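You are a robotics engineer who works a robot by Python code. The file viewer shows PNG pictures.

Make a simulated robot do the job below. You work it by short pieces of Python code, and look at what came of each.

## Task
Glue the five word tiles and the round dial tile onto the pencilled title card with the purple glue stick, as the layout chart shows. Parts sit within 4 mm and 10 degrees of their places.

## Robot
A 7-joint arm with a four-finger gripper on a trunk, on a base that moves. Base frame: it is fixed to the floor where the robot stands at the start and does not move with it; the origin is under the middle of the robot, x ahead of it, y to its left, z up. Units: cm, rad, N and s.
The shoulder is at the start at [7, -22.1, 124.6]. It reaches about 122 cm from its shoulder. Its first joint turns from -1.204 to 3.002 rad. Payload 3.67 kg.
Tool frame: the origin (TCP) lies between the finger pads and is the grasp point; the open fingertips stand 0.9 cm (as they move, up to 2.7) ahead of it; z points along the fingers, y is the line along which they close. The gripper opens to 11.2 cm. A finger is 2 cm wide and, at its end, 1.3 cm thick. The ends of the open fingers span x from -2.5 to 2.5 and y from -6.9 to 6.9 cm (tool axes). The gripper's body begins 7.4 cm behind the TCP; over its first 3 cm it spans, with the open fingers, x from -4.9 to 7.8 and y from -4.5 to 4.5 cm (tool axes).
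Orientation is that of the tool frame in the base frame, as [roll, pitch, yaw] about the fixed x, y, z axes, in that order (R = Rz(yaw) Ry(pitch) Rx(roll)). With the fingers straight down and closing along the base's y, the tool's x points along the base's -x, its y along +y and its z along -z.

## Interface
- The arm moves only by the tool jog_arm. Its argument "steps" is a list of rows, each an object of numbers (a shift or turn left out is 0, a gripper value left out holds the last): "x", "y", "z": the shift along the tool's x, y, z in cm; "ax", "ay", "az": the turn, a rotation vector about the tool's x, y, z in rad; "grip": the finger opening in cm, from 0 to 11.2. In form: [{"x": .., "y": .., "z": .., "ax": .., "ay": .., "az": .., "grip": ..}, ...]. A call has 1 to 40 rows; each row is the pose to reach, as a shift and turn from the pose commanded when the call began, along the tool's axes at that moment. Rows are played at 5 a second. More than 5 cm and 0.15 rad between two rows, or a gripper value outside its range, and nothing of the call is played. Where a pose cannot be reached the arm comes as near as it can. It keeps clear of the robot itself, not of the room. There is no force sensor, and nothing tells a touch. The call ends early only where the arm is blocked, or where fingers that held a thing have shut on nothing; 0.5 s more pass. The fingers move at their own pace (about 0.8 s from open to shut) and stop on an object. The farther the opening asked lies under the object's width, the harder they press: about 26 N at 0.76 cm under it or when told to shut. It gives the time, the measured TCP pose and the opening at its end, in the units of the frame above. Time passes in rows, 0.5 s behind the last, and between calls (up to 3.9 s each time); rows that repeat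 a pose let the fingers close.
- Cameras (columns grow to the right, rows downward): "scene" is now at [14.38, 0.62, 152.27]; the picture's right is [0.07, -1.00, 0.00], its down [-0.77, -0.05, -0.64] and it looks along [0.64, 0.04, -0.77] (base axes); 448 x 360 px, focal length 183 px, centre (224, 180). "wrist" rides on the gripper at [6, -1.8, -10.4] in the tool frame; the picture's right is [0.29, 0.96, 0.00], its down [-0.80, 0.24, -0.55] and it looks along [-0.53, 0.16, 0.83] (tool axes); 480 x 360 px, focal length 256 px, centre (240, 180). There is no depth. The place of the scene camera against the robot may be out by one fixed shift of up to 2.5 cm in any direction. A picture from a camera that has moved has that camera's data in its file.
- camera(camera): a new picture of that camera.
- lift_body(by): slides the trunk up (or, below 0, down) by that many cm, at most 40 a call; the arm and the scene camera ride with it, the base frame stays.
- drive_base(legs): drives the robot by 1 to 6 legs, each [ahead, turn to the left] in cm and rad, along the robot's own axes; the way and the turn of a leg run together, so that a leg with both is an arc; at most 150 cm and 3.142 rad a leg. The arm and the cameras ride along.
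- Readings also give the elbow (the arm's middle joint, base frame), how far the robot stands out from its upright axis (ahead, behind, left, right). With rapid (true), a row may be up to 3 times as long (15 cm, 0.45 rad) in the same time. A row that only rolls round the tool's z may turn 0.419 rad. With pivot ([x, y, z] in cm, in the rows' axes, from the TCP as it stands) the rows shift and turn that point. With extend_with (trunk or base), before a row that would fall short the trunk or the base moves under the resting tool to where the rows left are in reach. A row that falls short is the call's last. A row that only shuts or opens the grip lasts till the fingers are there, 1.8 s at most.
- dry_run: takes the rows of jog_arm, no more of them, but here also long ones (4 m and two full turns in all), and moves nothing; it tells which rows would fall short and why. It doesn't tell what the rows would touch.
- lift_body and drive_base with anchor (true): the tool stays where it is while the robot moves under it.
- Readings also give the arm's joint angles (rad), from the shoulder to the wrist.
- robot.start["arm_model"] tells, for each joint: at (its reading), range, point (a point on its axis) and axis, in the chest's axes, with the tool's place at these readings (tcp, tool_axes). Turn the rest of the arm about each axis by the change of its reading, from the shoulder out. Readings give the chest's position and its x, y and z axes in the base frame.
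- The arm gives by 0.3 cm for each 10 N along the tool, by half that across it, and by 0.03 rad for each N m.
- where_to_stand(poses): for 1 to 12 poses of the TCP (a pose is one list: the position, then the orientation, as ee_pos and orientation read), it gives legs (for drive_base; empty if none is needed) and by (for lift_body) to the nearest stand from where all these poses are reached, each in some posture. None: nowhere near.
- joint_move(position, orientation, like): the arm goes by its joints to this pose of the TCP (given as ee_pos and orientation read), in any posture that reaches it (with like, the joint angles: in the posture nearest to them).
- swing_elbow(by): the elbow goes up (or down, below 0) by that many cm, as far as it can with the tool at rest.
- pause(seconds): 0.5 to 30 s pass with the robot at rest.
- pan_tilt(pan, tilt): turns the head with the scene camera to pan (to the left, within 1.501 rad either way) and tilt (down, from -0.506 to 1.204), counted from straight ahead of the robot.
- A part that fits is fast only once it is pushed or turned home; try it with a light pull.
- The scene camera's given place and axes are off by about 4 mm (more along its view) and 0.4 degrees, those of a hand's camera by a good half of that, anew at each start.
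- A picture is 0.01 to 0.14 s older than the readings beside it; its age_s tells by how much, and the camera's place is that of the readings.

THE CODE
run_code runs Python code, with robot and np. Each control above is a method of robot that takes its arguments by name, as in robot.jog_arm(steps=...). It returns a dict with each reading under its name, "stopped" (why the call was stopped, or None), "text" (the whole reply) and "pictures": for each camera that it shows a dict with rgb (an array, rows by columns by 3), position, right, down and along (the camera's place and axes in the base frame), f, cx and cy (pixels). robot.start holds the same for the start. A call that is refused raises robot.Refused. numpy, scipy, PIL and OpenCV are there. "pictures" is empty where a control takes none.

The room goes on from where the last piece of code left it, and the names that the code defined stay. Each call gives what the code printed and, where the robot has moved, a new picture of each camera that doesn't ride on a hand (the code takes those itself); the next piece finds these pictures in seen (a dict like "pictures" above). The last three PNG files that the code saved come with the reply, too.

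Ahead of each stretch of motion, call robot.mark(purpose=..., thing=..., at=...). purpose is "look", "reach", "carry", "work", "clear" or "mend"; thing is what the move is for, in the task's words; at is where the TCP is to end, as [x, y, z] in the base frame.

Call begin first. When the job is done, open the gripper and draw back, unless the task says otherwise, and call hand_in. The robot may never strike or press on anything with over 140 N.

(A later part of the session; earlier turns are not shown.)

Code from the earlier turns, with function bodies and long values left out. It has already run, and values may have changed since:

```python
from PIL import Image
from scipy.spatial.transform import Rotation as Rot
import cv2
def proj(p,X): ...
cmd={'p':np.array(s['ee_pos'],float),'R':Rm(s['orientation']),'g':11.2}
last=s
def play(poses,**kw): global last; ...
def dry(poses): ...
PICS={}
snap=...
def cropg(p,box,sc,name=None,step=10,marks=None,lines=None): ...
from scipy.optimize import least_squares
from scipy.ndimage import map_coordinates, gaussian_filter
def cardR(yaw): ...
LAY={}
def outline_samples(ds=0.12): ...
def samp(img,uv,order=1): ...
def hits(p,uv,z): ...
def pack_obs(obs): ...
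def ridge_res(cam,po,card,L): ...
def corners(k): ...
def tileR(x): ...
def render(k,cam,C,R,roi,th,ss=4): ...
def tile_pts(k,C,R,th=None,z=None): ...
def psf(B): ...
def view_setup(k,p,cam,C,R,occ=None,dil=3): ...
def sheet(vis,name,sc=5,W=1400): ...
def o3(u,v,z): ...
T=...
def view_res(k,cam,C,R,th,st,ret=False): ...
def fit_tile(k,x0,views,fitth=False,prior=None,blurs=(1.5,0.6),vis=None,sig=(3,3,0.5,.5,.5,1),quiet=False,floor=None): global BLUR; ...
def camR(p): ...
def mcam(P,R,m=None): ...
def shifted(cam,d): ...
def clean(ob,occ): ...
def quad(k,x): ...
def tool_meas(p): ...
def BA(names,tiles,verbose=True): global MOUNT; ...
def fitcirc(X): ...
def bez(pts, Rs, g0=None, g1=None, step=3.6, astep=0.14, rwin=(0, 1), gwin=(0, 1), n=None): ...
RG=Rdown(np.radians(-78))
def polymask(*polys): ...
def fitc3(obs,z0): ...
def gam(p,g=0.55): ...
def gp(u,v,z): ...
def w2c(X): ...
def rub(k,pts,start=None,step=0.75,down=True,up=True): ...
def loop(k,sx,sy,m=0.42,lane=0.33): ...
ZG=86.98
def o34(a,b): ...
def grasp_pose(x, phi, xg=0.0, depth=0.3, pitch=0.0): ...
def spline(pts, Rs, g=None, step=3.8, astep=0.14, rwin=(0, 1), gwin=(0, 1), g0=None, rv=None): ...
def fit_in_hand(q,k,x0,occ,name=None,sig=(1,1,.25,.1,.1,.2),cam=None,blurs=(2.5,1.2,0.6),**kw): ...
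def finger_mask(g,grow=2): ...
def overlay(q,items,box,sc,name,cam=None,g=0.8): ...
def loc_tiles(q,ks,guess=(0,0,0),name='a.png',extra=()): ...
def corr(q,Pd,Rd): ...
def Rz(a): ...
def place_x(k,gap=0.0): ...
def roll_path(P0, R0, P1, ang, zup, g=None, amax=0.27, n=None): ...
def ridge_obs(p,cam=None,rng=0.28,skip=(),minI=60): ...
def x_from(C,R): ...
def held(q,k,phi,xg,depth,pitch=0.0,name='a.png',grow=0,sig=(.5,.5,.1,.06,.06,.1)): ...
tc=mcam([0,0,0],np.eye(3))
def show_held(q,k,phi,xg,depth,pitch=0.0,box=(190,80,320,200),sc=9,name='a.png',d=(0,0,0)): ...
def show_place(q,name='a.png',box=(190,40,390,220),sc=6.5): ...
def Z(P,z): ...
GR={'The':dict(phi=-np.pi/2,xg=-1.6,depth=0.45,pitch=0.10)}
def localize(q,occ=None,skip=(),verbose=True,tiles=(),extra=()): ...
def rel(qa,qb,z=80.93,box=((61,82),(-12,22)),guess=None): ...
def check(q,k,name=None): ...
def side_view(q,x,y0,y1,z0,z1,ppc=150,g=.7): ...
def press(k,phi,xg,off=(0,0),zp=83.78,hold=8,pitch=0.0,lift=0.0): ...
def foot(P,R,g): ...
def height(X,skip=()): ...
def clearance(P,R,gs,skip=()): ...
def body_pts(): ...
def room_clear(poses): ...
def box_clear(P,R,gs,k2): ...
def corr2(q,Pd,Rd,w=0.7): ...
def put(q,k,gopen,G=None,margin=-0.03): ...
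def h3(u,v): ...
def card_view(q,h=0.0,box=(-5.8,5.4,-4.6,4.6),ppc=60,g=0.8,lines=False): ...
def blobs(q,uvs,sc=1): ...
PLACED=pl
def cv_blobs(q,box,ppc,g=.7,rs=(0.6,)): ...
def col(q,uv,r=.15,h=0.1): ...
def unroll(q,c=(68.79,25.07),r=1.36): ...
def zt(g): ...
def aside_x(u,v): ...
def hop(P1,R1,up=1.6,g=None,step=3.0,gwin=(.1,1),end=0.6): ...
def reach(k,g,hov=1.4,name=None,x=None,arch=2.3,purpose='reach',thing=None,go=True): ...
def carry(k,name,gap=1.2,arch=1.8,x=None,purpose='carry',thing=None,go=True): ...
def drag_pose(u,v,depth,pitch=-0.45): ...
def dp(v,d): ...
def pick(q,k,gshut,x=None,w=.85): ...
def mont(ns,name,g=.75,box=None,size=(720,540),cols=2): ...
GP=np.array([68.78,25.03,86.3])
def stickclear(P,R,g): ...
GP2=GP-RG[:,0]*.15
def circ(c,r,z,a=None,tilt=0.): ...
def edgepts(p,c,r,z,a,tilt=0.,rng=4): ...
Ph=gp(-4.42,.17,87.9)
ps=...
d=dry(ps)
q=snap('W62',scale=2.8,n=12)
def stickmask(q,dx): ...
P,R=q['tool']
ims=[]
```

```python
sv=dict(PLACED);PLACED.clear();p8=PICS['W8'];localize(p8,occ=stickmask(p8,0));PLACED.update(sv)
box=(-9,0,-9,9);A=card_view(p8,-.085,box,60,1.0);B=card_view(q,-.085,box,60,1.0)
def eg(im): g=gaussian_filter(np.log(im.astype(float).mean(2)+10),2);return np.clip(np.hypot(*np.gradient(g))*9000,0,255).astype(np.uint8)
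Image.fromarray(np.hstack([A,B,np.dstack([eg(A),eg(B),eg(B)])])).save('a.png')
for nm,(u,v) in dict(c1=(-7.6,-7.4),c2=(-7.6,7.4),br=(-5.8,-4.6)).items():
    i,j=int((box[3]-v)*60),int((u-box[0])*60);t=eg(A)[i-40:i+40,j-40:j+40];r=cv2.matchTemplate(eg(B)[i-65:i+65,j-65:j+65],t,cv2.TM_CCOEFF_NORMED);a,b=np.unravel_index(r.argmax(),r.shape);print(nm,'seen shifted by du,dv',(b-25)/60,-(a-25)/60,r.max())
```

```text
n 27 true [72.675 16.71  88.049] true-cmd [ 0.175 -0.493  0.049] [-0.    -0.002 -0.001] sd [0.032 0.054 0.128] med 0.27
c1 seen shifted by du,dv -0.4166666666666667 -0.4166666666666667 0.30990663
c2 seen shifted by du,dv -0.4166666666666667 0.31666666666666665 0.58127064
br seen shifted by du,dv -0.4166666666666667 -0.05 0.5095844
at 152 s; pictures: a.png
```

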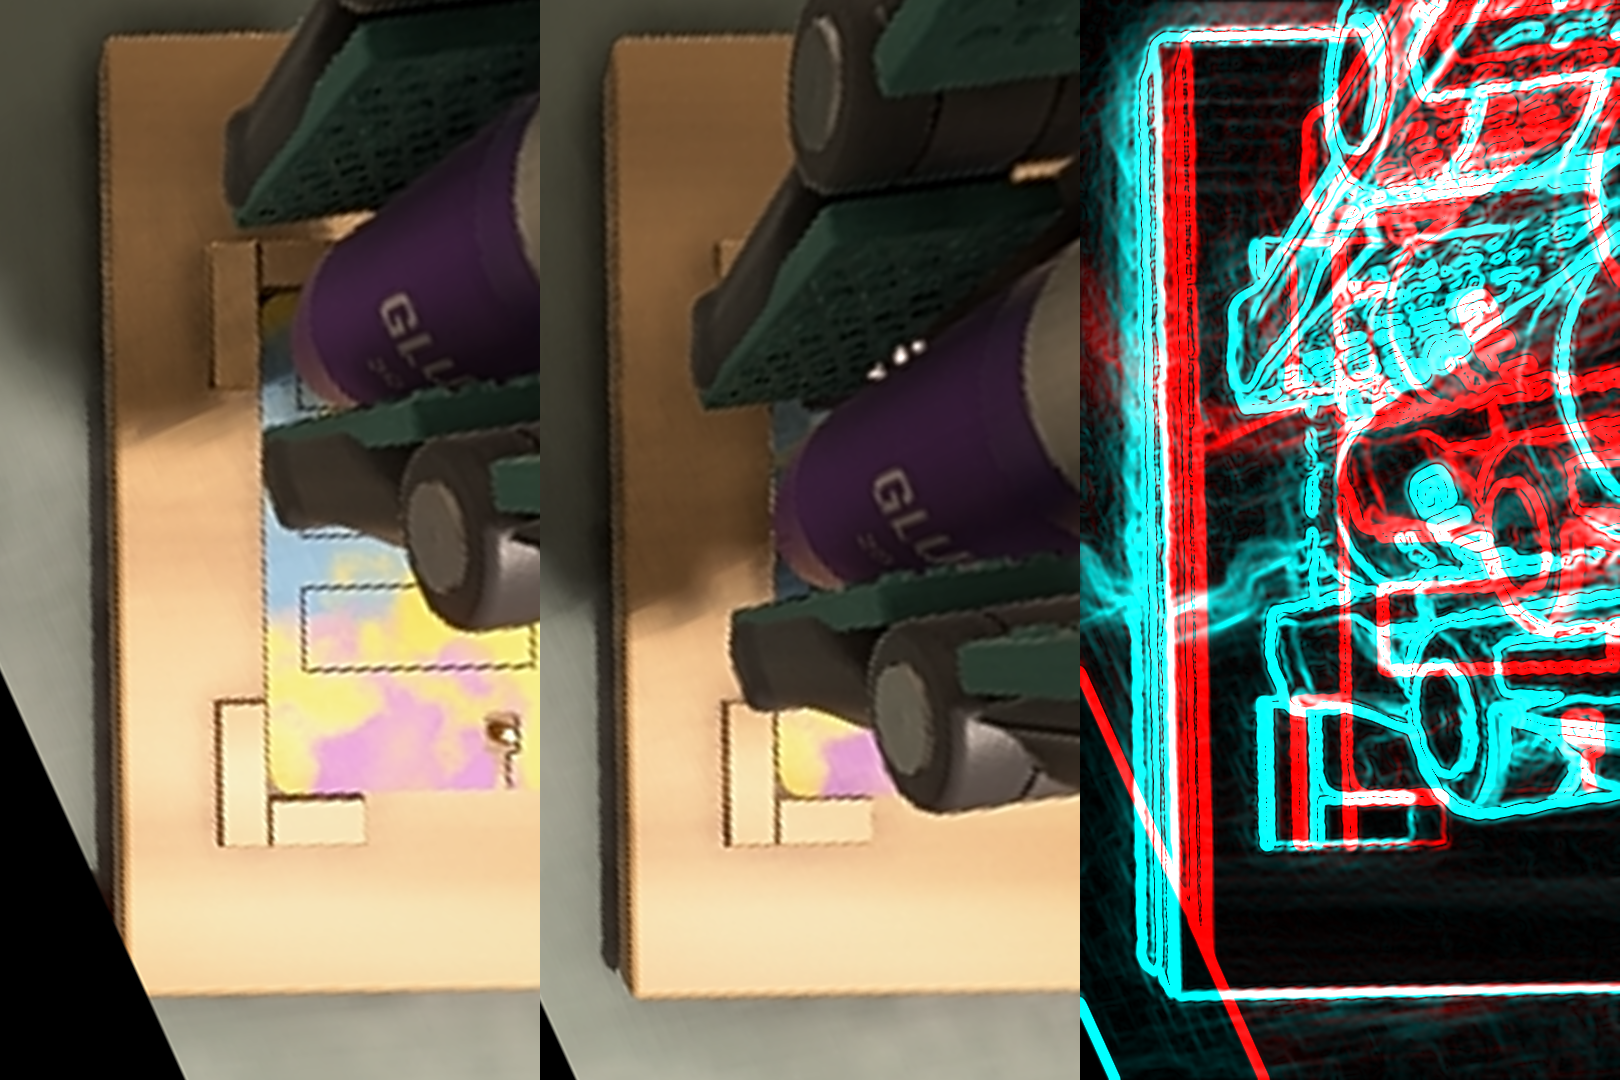

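```python
GOFF=RG[:,0]*.2+np.array([0,-.03,0]);ZG=86.99;LAG=.1
rel=lambda k,pts:[np.array(a)-LAY[k][:2] for a in pts]
ps=rub('Of',rel('Of',[(-4.3,.17),(-3.52,.22),(-3.5,.88),(-4.3,.88),(-4.42,.22)]),step=.5)
ps+=rub('Rotary',rel('Rotary',[(-4.42,-1.02),(-1.2,-1.15),(-1.2,-1.9),(-4.22,-1.98)]),step=.7)
ps+=[(gp(-1.8,-1.5,88.1),RG,None),(gp(.62,-1.0,87.75),RG,None)]
print(len(ps));d=dry(ps);assert 'every row' in d['text']
robot.mark(purpose='mend',thing='rub fresh glue in the Of and Rotary outlines',at=ps[-1][0].tolist())
t_glue=last['time'] if 'time' in last else None
play(ps);q=snap('W63',scale=2.8,n=12)
localize(q,occ=stickmask(q,-.27));P,R=q['tool'];print('nib',w2c(P+R@[-.2,0,6.15]))
Image.fromarray(cv_blobs(q,(-5.8,1,-3,4),150,.9,rs=(.39,))).save('a.png')
cropg(gam(q,.6),(195,90,290,250),6,'t.png',step=20,lines=[proj(tc,circ(np.array([-.27,0,0]),r,z)) for r,z in ((1.33,-2.8),(1.33,-1.5),(1.33,4.35),(1.0,6.15))])
print([k for k in last])
```

```text
28
every row is in reach
t 157.9 pos [68.88, 12.53, 87.58] ori [-3.14, 0.004, 1.785] grip 2.62 stopped None
 joints [2.026, -0.045, 0.677, 1.672, -0.983, -0.721, 2.581] elbow [54.89, -17.42, 144.85] chest [-0.01, 0.03, 124.59]
 meas-cmd [-0.054  0.116 -0.17 ] [-0.004  0.001  0.005]
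n 33 true [68.917 12.72  87.66 ] true-cmd [-0.017  0.305 -0.09 ] [-0.002  0.001  0.003] sd [0.035 0.03  0.069] med 0.21
nib [ 0.355 -1.002  0.522]
['stopped', 'text', 'time', 'ee_pos', 'orientation', 'grip_width', 'joint angles', 'elbow', "joints allow a turn about the tool's z of", 'trunk travel left (down, up)', 'robot x, y, heading', 'stands out', 'chest position', 'chest axes', 'head pan, tilt', 'pictures']
at 158 s; pictures: scene, W63.png, a.png, t.png
```

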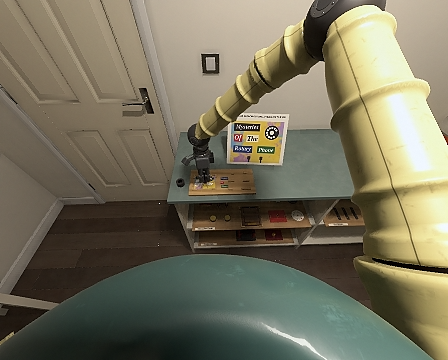

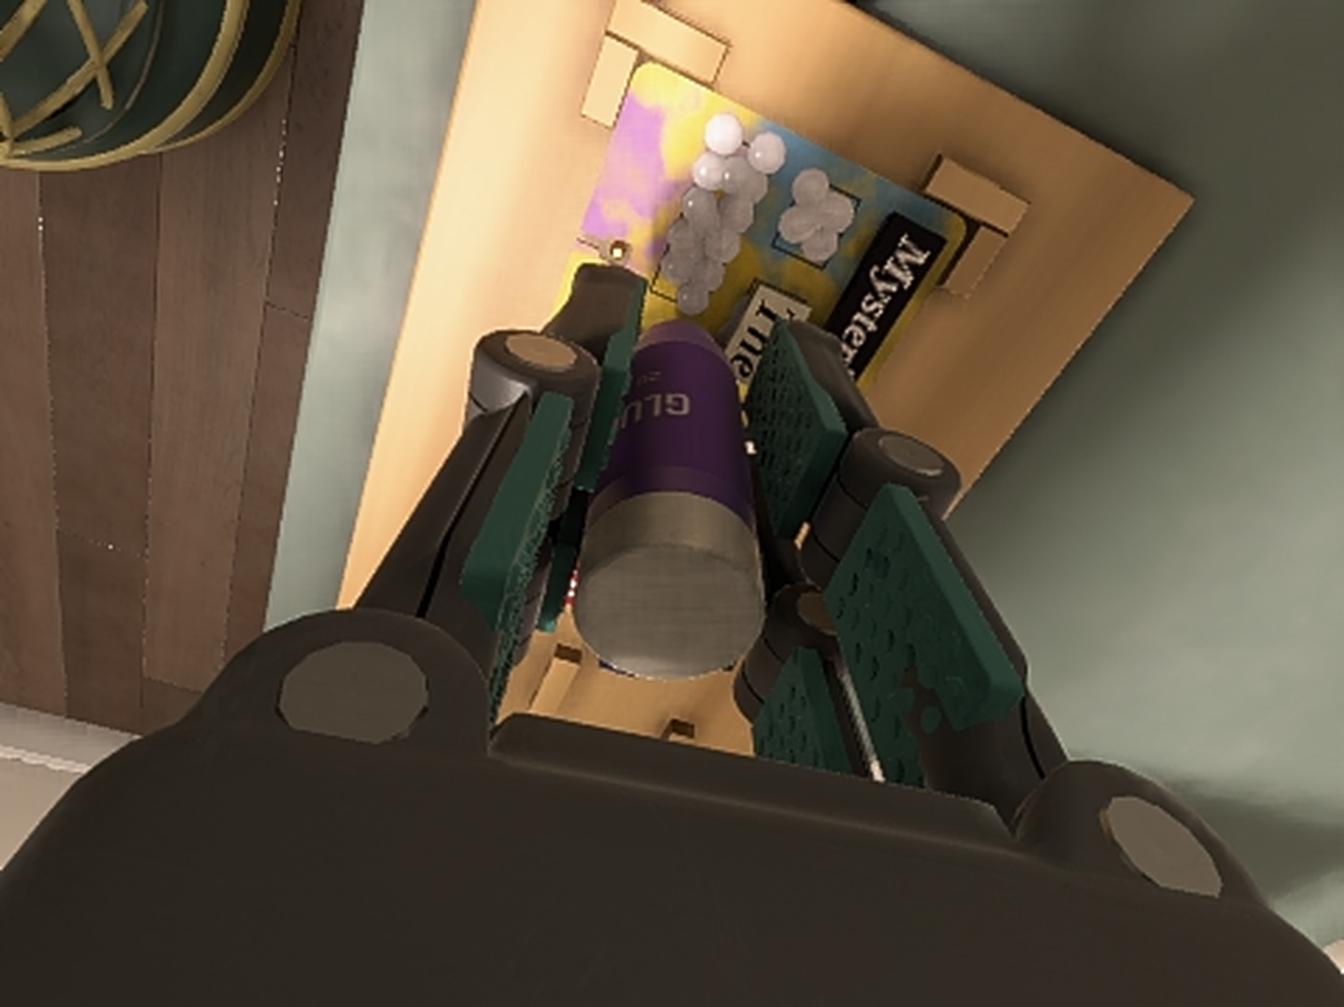

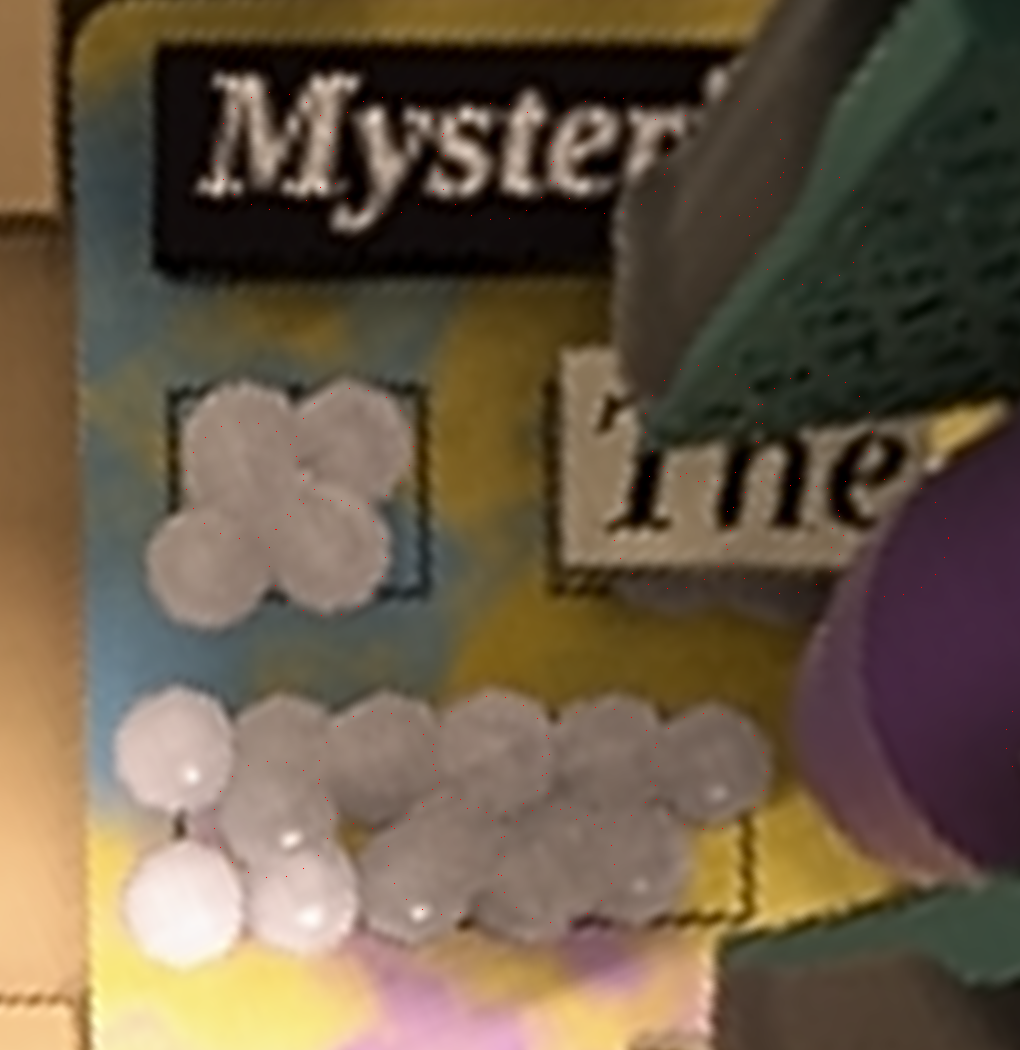

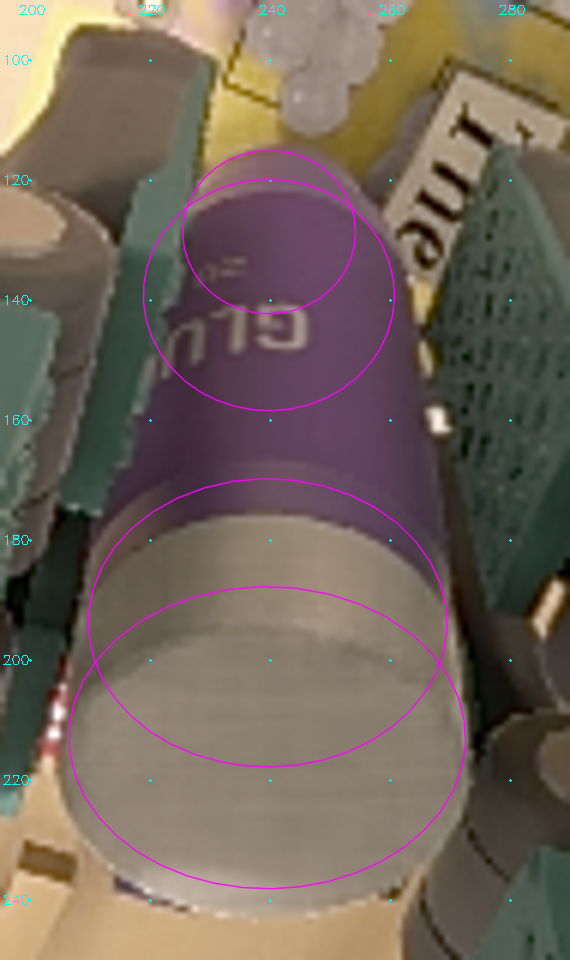

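```python
def arc_z(p,r,z0,a,c=np.zeros(3)):
    E=edgepts(p,c,r,z0,a);d=tc['along']+np.outer((E[:,0]-240)/256.2,tc['right'])+np.outer((E[:,1]-180)/256.2,tc['down'])
    f=least_squares(lambda z:np.hypot(*(hits(tc,E,z[0])-c)[:,:2].T)-r,[z0]);return f.x[0],f.fun.std()
A1=np.linspace(-.7,.25,14)
for n in ('W7','W8'):
    print(n,[np.round(arc_z(PICS[n],r,z,A1),3) for r,z in ((1.33,-1.5),(1.33,3.8))])
ZC=arc_z(PICS['W8'],1.33,-1.5,A1)[0];ZBD=arc_z(PICS['W8'],1.33,3.8,A1)[0]
def stick_pose(p,x0=(-.3,.04)):
    x=np.array(x0,float)
    for it in range(3):
        cs=[]
        for z in (ZC,ZBD):
            E=edgepts(p,np.array([x[0],0,0]),1.33,z,A1,x[1],rng=(6 if z<0 else 3.5) if it==0 else 2.5);X=hits(tc,E,z-1.3*x[1]);cs.append(np.median(X[:,0]-np.sqrt(1.33**2-X[:,1]**2)))
        t=(cs[1]-cs[0])/(ZBD-ZC);x=np.array([cs[0]-t*ZC,t])
    return x
for n,x0 in (('W7',(0,0)),('W8',(0,0)),('W11',(0,-.03)),('W12',(0,-.03)),('W62',(-.3,0.02)),('W63',(-.35,.04))):
    x=stick_pose(PICS[n],x0);print(n,x,'nib',round(x[0]+6.15*x[1],2))
# holder rim, calibrated where the stick first stood in it
A2=np.linspace(-.5,.6,14);E=edgepts(PICS['W6'],np.zeros(3),2.0,4.4,A2,rng=6);X=hits(tc,E,4.4);RR=np.median(np.hypot(X[:,0],X[:,1]));print('rim r',np.hypot(X[:,0],X[:,1]))
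ims=[]
for n,z in (('W6',4.4),('W7',8.6),('W12',6.9)):
    cropg(gam(PICS[n],.6),(205,70,285,150),7,'t.png',step=20,lines=[proj(tc,circ(np.zeros(3),r,z)) for r in (RR,1.13)]);ims.append(np.array(Image.open('t.png')))
Image.fromarray(np.hstack(ims)).save('t.png')
```

```text
W7 [array([-1.568,  0.01 ]), array([3.979, 0.093])]
W8 [array([-1.568,  0.01 ]), array([3.871, 0.049])]
W7 [-0.002 -0.002] nib -0.02
W8 [-0.002 -0.002] nib -0.02
W11 [ 0.064 -0.042] nib -0.2
W12 [ 0.069 -0.048] nib -0.22
W62 [-0.341  0.019] nib -0.23
W63 [-0.397  0.054] nib -0.06
rim r [2.003 1.984 2.003 2.    1.983 1.995 1.985 1.983 1.988 1.969 1.986 1.974 1.975 1.973]
at 158 s; pictures: t.png
```

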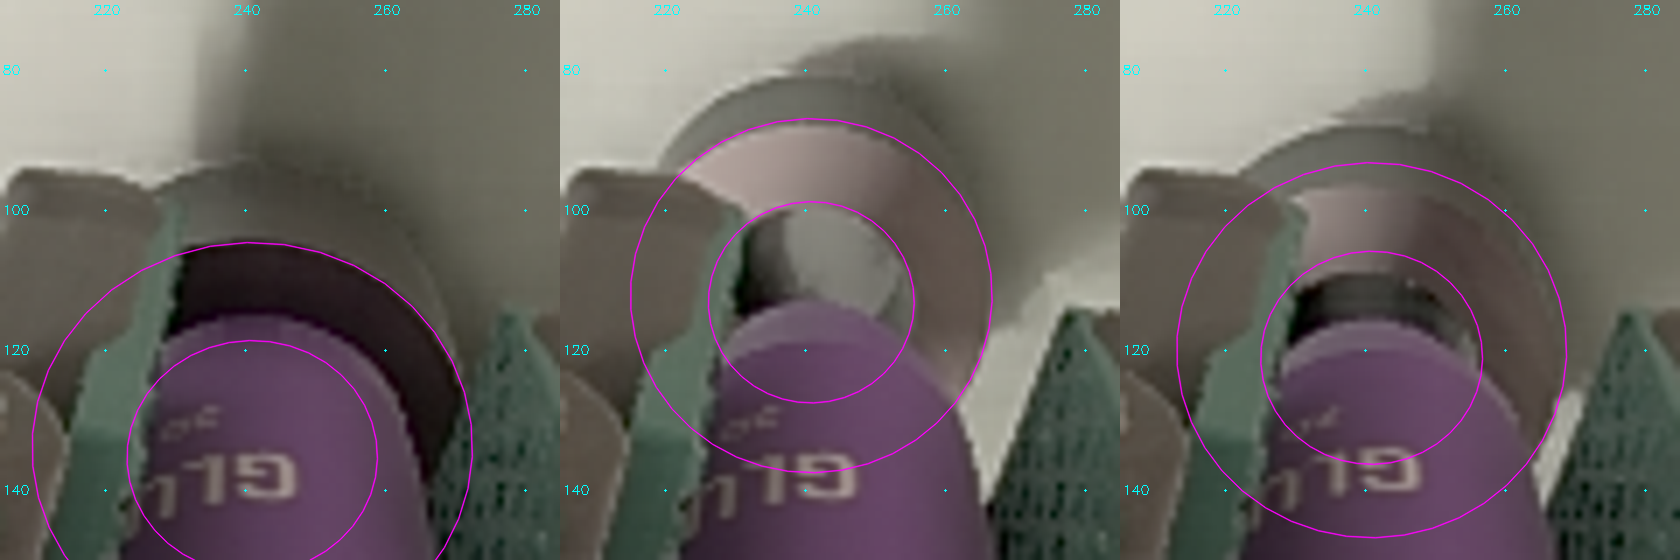

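```python
ps=rub('Phone',rel('Phone',[(.98,-1.05),(3.55,-1.05),(3.55,-1.68),(.98,-1.72)]),step=.7)[1:]
def hold_pose(x,nib):
    R=RG@Rot.from_rotvec([0,-x[1],0]).as_matrix();return np.array(nib)-R@[x[0]+6.15*x[1],0,6.15],R
Ph,Rh=hold_pose((-.39,.045),(68.82,24.82,82.65));P0=ps[-1][0]
ps+=spline([P0,P0+[0,.5,1.2],Z((P0+Ph)/2,90.3),Ph+[0,-.5,1.0],Ph],[RG,Rh],step=3.2)
print(len(ps),[p[0] for p in ps[-7:]]);d=dry(ps);assert 'every row' in d['text']
n1=len(ps)-len(spline([P0,P0+[0,.5,1.2],Z((P0+Ph)/2,90.3),Ph+[0,-.5,1.0],Ph],[RG,Rh],step=3.2))
robot.mark(purpose='mend',thing='rub fresh glue in the Phone outline',at=P0.tolist())
play(ps[:n1]);q=snap('W64',scale=0,n=8);xs=stick_pose(q,(-.39,.045));print(xs)
assert abs(xs[0]+.35)<.3 and abs(xs[1])<.15
Ph,Rh=hold_pose(xs,(68.82,24.82,82.65))
robot.mark(purpose='carry',thing='purple glue stick back to its holder',at=(Ph-[0,0,2.5]).tolist())
play(spline([P0,P0+[0,.5,1.2],Z((P0+Ph)/2,90.3),Ph+[0,-.5,1.0],Ph],[RG,Rh],step=3.2))
q=snap('W65',scale=2.8,n=12);xs=stick_pose(q,xs);print(xs)
nib=cmd['p']+cmd['R']@[xs[0]+6.15*xs[1],0,6.15];cam=mcam(cmd['p'],cmd['R']);print('nib',nib)
cropg(gam(q,.6),(205,70,285,150),12,'t.png',step=10,lines=[proj(cam,circ(Z(nib,81.9),r,0)) for r in (RR,1.13)]+[proj(cam,circ(nib,.9,0))])
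```

```text
17 [array([68.243, 12.002, 87.75 ]), array([68.247, 12.87 , 89.192]), array([68.358, 15.659, 90.033]), array([68.489, 18.568, 90.3  ]), array([68.623, 21.49 , 90.22 ]), array([68.736, 24.391, 89.876]), array([68.739, 25.201, 88.789])]
every row is in reach
t 160.5 pos [68.16, 11.93, 87.9] ori [-3.14, 0.002, 1.785] grip 2.57 stopped None
 joints [2.039, -0.042, 0.67, 1.7, -0.988, -0.705, 2.594] elbow [54.62, -17.85, 145.44] chest [0.02, 0.02, 124.6]
 meas-cmd [-0.083 -0.072  0.15 ] [-0.002  0.001  0.005]
[-0.415  0.061]
t 162.1 pos [68.72, 25.26, 88.71] ori [3.141, 0.062, 1.781] grip 2.57 stopped None
 joints [1.984, -0.251, 0.749, 1.456, -0.902, -0.864, 2.618] elbow [53.71, -6.73, 142.08] chest [0.07, -0.03, 124.55]
 meas-cmd [-0.014  0.035 -0.076] [-0.001 -0.001  0.001]
[-0.411  0.059]
nib [68.823 24.808 82.651]
at 162 s; pictures: scene, W65.png, t.png
```

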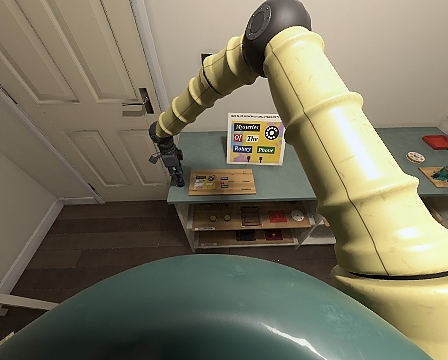

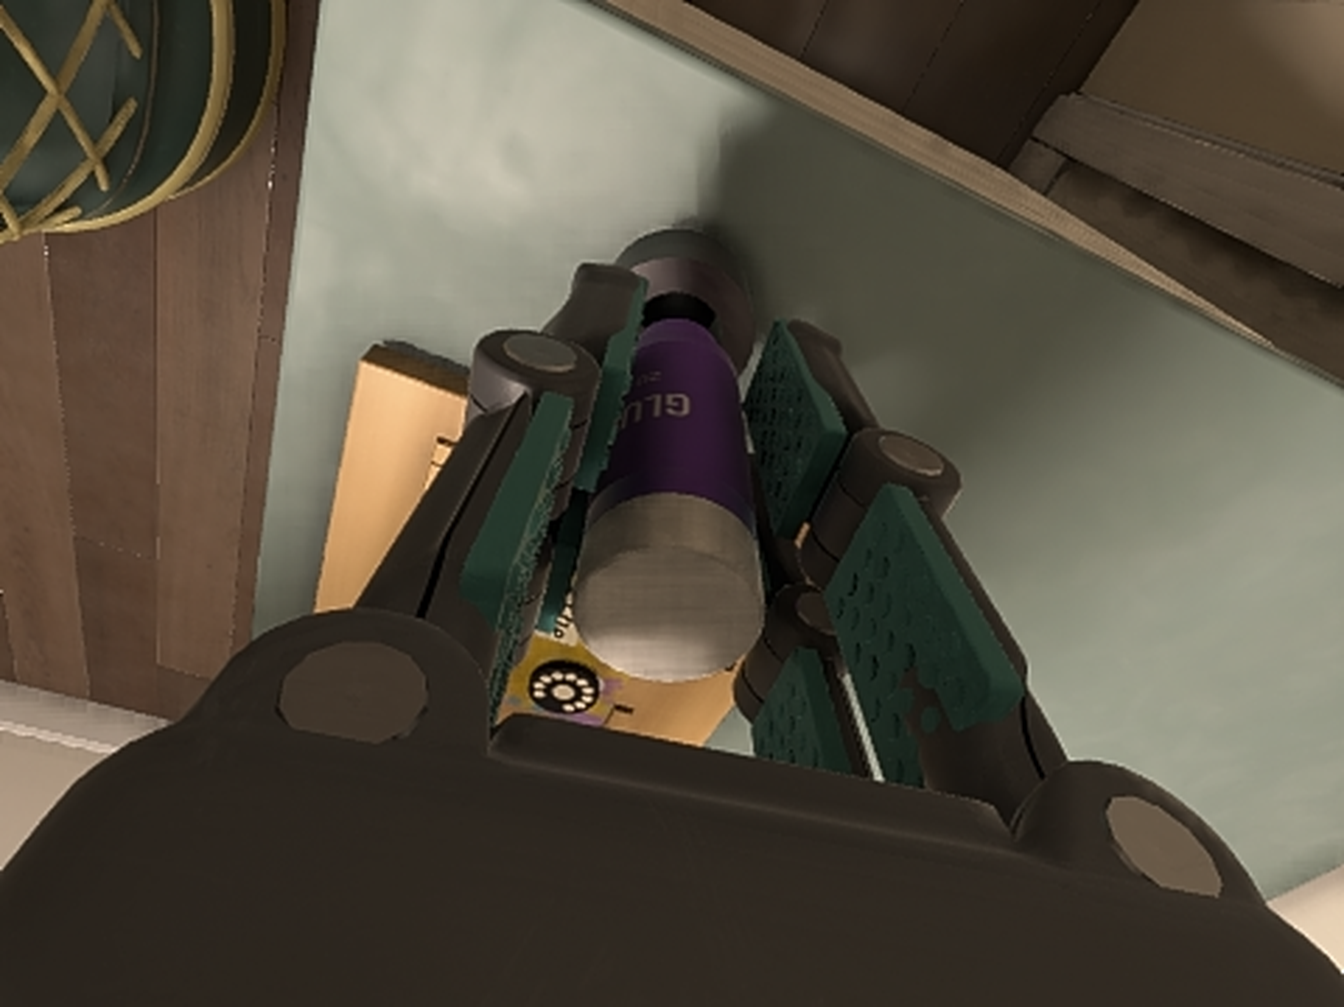

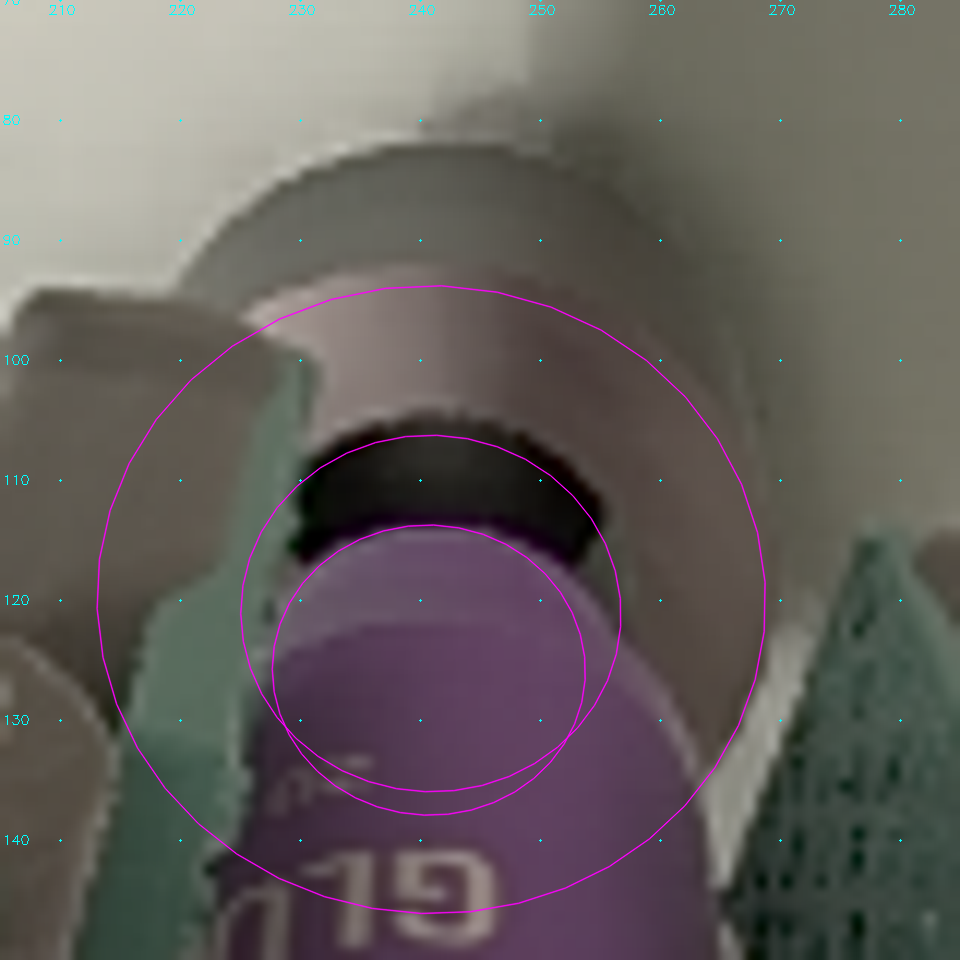

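```python
P1=cmd['p']+RG[:,0]*.14;R1=cmd['R']
play([(P1-[0,0,.3],R1,None),(P1-[0,0,.8],R1,None),(P1-[0,0,1.6],R1,None),(P1-[0,0,2.2],R1,None),(P1-[0,0,2.5],R1,None)])
q=snap('W66',scale=2.4,n=8);x2=stick_pose(q,xs);print(x2)
ok=abs(last['ee_pos'][2]-cmd['p'][2])<.3 and abs(x2[0]-xs[0])<.12 and abs(x2[1]-xs[1])<.03
print(ok)
GR['Of']=dict(phi=-np.pi/2,xg=2.0,depth=0.14,pitch=-0.40)
if ok:
    Pg,Rg=grasp_pose(T['Of'],**GR['Of']);Ph=Pg-Rg[:,2]*1.3;P0=cmd['p'].copy();R0=cmd['R']
    up=[(P0,R0,4.5),(P0+[0,0,1.5],R0,None),(P0+[0,0,4.2],R0,None),(P0+[0,0,6.8],R0,None)]
    P1=up[-1][0]
    sp=spline([P1,P1+[0,-1.5,1.0],[69.3,17,93.6],[69.8,8,89.3],Ph-Rg[:,2]*1.0+[0,.3,0],Ph],[R0,Rg],g=2.7,gwin=(.4,1),rwin=(.03,.95),astep=.14,step=4.0)
    print(len(sp),room_clear(sp),[stickclear(P,R,4.5) for P,R,_ in sp],[min(clearance(P,R,(2.7,)).values()) for P,R,_ in sp],clearance(Pg,Rg,(2.7,1.7),('Of',)))
    d=dry(up+sp);assert 'every row' in d['text']
    robot.mark(purpose='clear',thing='purple glue stick',at=P1.tolist());play(up)
    robot.mark(purpose='reach',thing='word tile Of',at=Pg.tolist());play(sp)
    q=snap('W67',scale=2.8,n=12);localize(q,tiles=('The','Mysteries'));loc_tiles(q,('Of','Phone'),name=None)
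```

```text
t 163.5 pos [68.68, 25.22, 87.17] ori [-3.139, 0.058, 1.782] grip 2.61 stopped None
 joints [1.96, -0.257, 0.742, 1.442, -0.916, -0.857, 2.621] elbow [53.87, -6.37, 140.82] chest [-0.28, -0.09, 124.55]
 meas-cmd [-0.025 -0.142  0.884] [0.003 0.003 0.002]
[-0.58   0.111]
False
at 163 s; pictures: scene, W66.png
```

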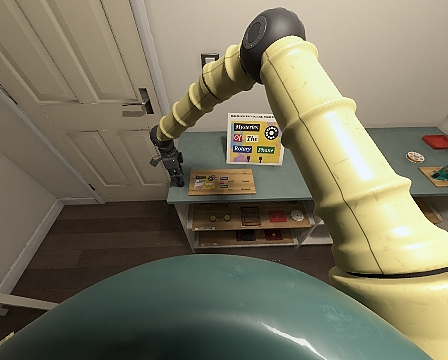

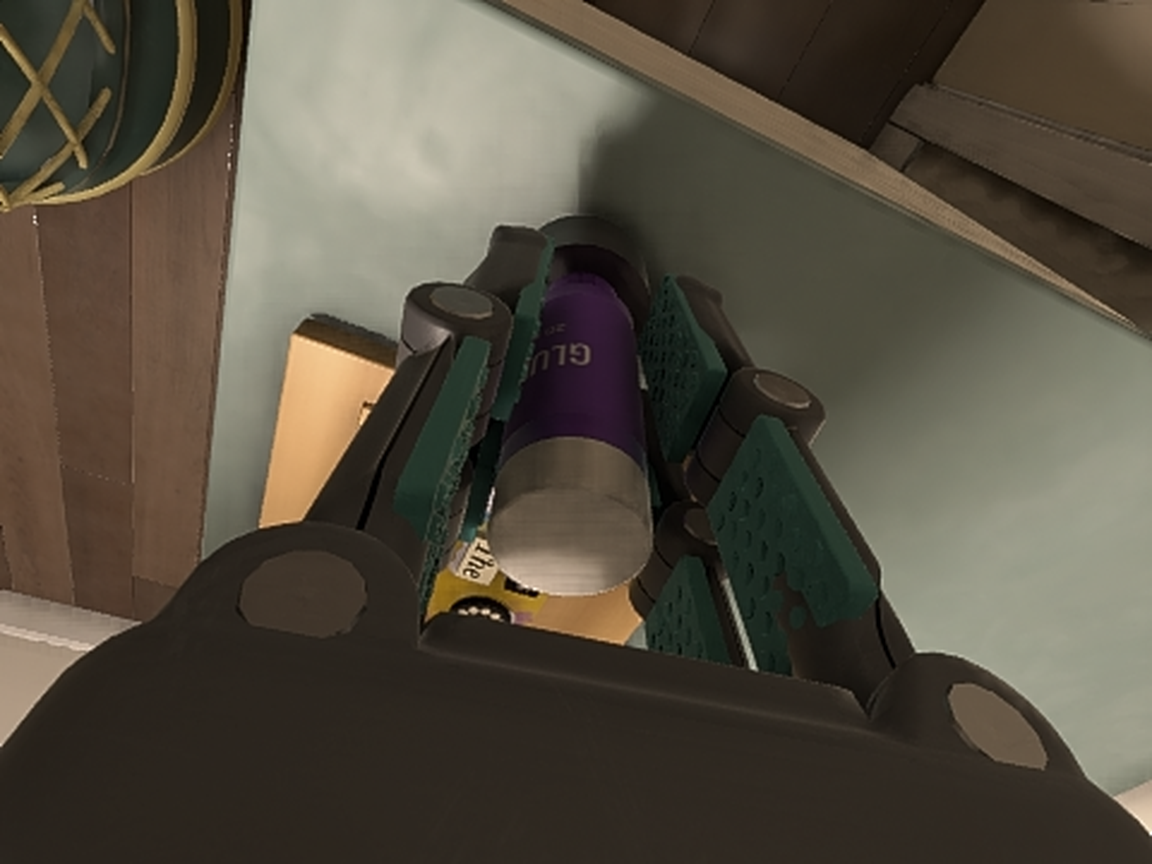

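```python
ims=[]
for n in ('W65','W66','W13'):
    cropg(gam(PICS[n],.45),(205,75,285,150),8,'t.png',step=10);ims.append(np.array(Image.open('t.png')))
Image.fromarray(np.hstack(ims)).save('a.png')
ims=[]
for n,dx,t,dz in (('W65',-.411,.059,0),('W66',-.38,.06,-.8)):
    L=[proj(tc,circ(np.array([dx,0,0]),r,z+dz,tilt=t)) for r,z in ((1.38,-2.85),(1.33,ZC),(1.33,ZBD),(.9,6.15))]
    cropg(gam(PICS[n],.55),(190,80,295,260),6,'t.png',step=20,lines=L);ims.append(np.array(Image.open('t.png')))
Image.fromarray(np.hstack(ims)).save('b.png')
cropg(gam(PICS['W62'],.6),(245,0,345,55),12,'t.png',step=10)
```

```text
at 163 s; pictures: a.png, b.png, t.png
```

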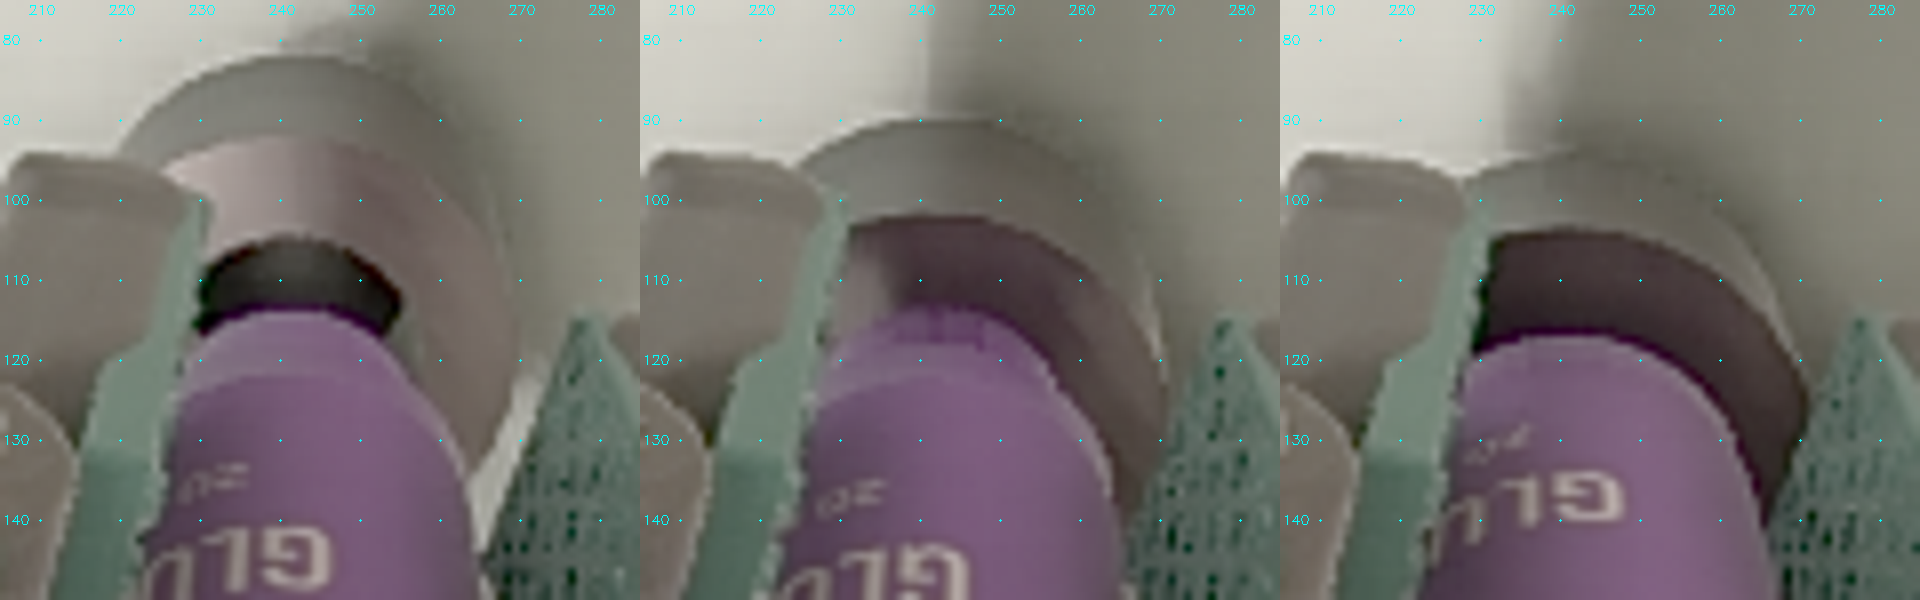

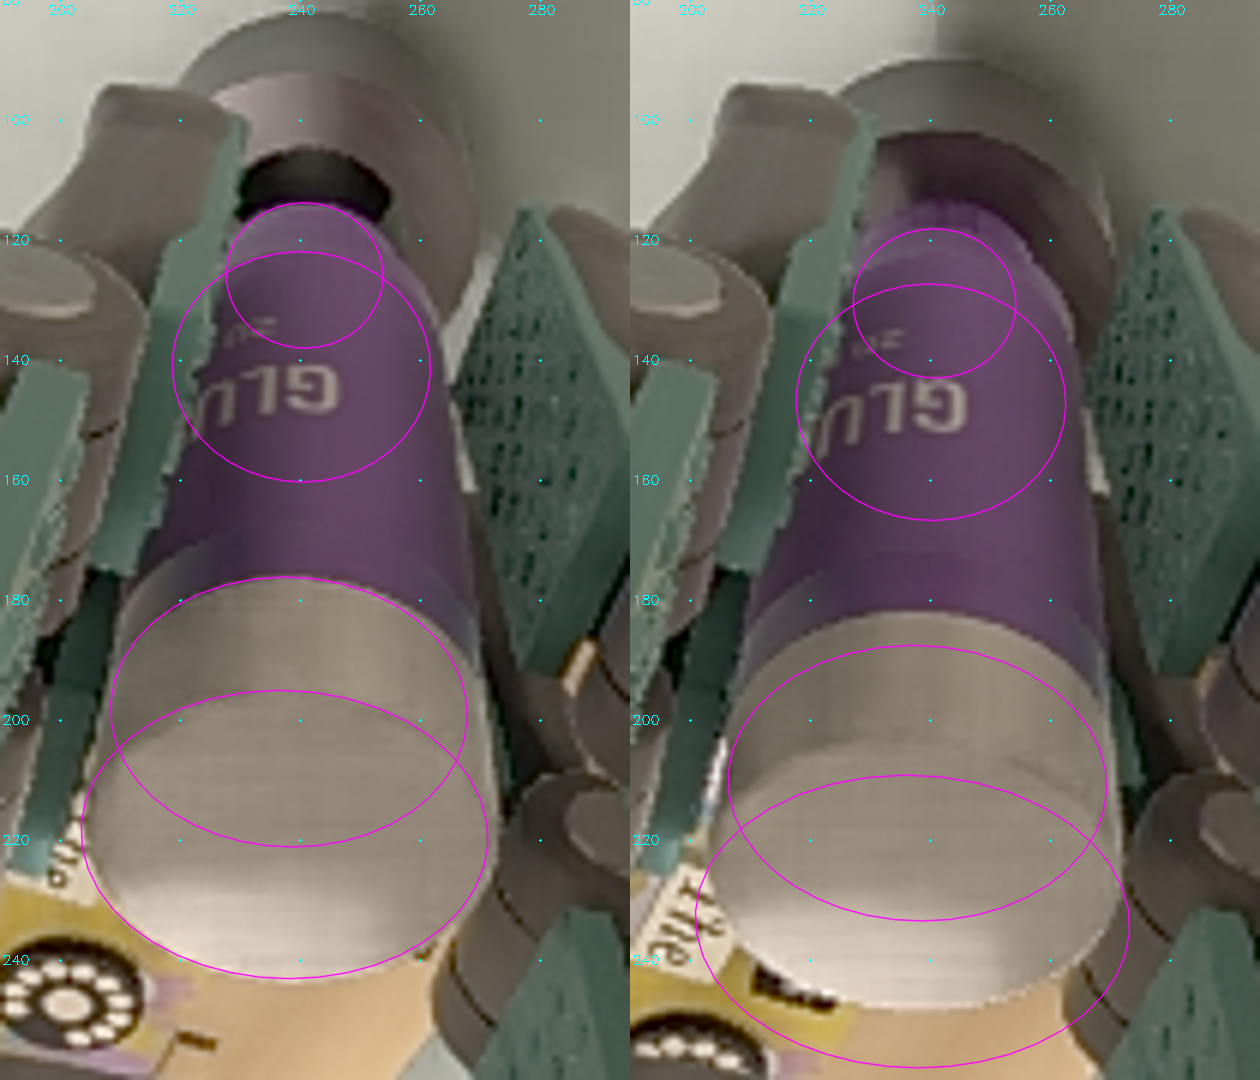

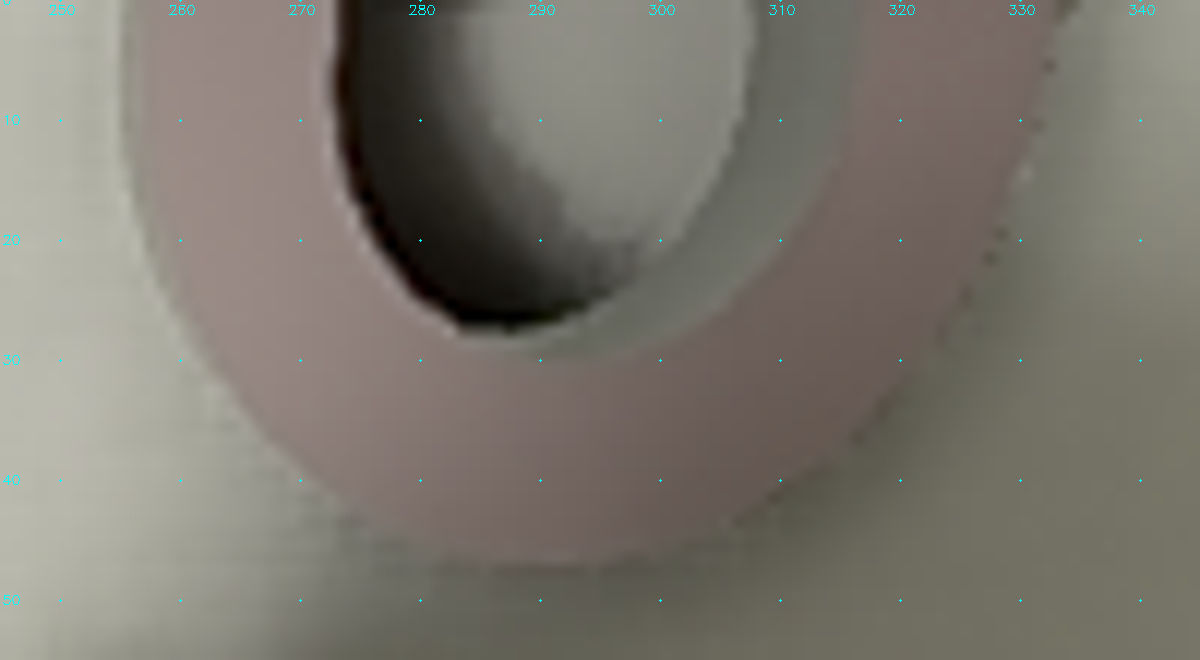

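```python
def edge_w(p,cam,c,r,a,rng=3):
    uv=proj(cam,circ(c,r,0,a));uv2=proj(cam,circ(c,r,0,a+.01));t=uv2-uv;t/=np.linalg.norm(t,axis=1)[:,None];n=np.c_[t[:,1],-t[:,0]]
    s=np.arange(-rng,rng+.01,.25);im=np.log(p['rgbf']+10).astype(np.float32);out=[]
    for u,nn in zip(uv,n):
        pr=np.stack([samp(np.ascontiguousarray(im[...,ch]),(u+s[:,None]*nn)[None])[0] for ch in range(3)],1)
        g=np.linalg.norm(gaussian_filter(pr,(2,0),order=(1,0),mode='nearest'),axis=1);i=g.argmax();w=np.clip(g-.6*g[i],0,None)*(abs(s-s[i])<1.5)
        out.append(u+nn*(w@s)/w.sum())
    return np.array(out)
def fitc(p,cam,c,r,a,rng=3):
    c=np.array(c,float)
    for it in range(3):
        X=hits(cam,edge_w(p,cam,c,r,a,rng if it==0 else 1.5),c[2]);f=least_squares(lambda x:np.hypot(*(X[:,:2]-x).T)-r,c[:2],loss='soft_l1',f_scale=.02);c[:2]=f.x
    return c,f.fun.std().round(3),fitcirc(X)
a0=np.arctan2(RG[1,0],RG[0,0])+.29
ims=[]
for n in ('W6','W61','W12','W13','W65','W66'):
    p=PICS[n];p['contact']=n=='W66';P,R=tool_meas(p);cam=mcam(P,R)
    c,e,fr=fitc(p,cam,(68.8,24.95,81.9),RR,a0+np.linspace(-1.0,.3,24),5);print(n,P,'rim',c,e,fr)
    L=[proj(cam,circ(c,r,0)) for r in (RR,1.13)]
    if n in('W12','W65'): print('  bore',fitc(p,cam,c,1.13,a0+np.linspace(-.9,.6,20)))
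    if n=='W66':
        s,e,fr=fitc(p,cam,c+RG[:,0]*.25,1.05,a0+np.linspace(-1.0,.7,20),2);print('  neck',s,e,fr,'rel',RG.T@(s-c));L.append(proj(cam,circ(s,1.05,0)))
    x=stick_pose(p,dict(W6=(0,0),W61=(-.27,0),W12=(.07,-.05),W13=(.07,-.05),W65=(-.41,.06),W66=(-.58,.11))[n])
    ax=P+R@[x[0]+5.3*x[1],0,5.3];print('  stick',x,'axis at neck',ax,'rel',RG.T@(ax-c))
    if n in('W65','W66'):
        cropg(gam(p,.45),(205,75,285,150),10,'t.png',step=10,lines=L);ims.append(np.array(Image.open('t.png')))
Image.fromarray(np.hstack(ims)).save('t.png')
```

```text
W6 [68.766 24.97  86.314] rim [68.75  24.961 81.9  ] 0.007 [68.749 24.961  1.985]
  stick [0.089 0.037] axis at neck [68.714 25.243 81.014] rel [0.283 0.024 0.886]
W61 [68.812 24.975 86.249] rim [68.824 24.836 81.9  ] 0.008 [68.83  24.801  2.017]
  stick [-0.186  0.042] axis at neck [68.801 25.006 80.949] rel [0.171 0.013 0.951]
W12 [68.764 25.09  88.79 ] rim [68.807 24.861 81.9  ] 0.031 [68.862 24.617  2.222]
  bore (array([68.807, 24.866, 81.9  ]), np.float64(0.019), array([68.798, 24.873,  1.118]))
  stick [ 0.068 -0.047] axis at neck [68.805 24.907 83.49 ] rel [ 0.046  0.008 -1.59 ]
W13 [68.818 24.763 86.292] rim [68.751 24.991 81.9  ] 0.011 [68.741 25.063  1.917]
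  stick [ 0.145 -0.014] axis at neck [68.749 25.072 81.001] rel [0.079 0.015 0.899]
W65 [68.74  25.23  88.751] rim [68.814 24.949 81.9  ] 0.023 [68.858 24.763  2.166]
  bore (array([68.804, 24.939, 81.9  ]), np.float64(0.008), array([68.801, 24.945,  1.124]))
  stick [-0.411  0.059] axis at neck [68.829 24.813 83.467] rel [-0.136 -0.013 -1.567]
W66 [68.704 25.285 87.212] rim [68.822 24.933 81.9  ] 0.01 [68.821 24.924  1.992]
  neck [68.77  25.106 81.9  ] 0.009 [68.786 25.063  1.091] rel [ 0.181 -0.014  0.   ]
  stick [-0.579  0.111] axis at neck [68.757 24.987 81.921] rel [ 0.066 -0.052 -0.021]
at 163 s; pictures: t.png
```

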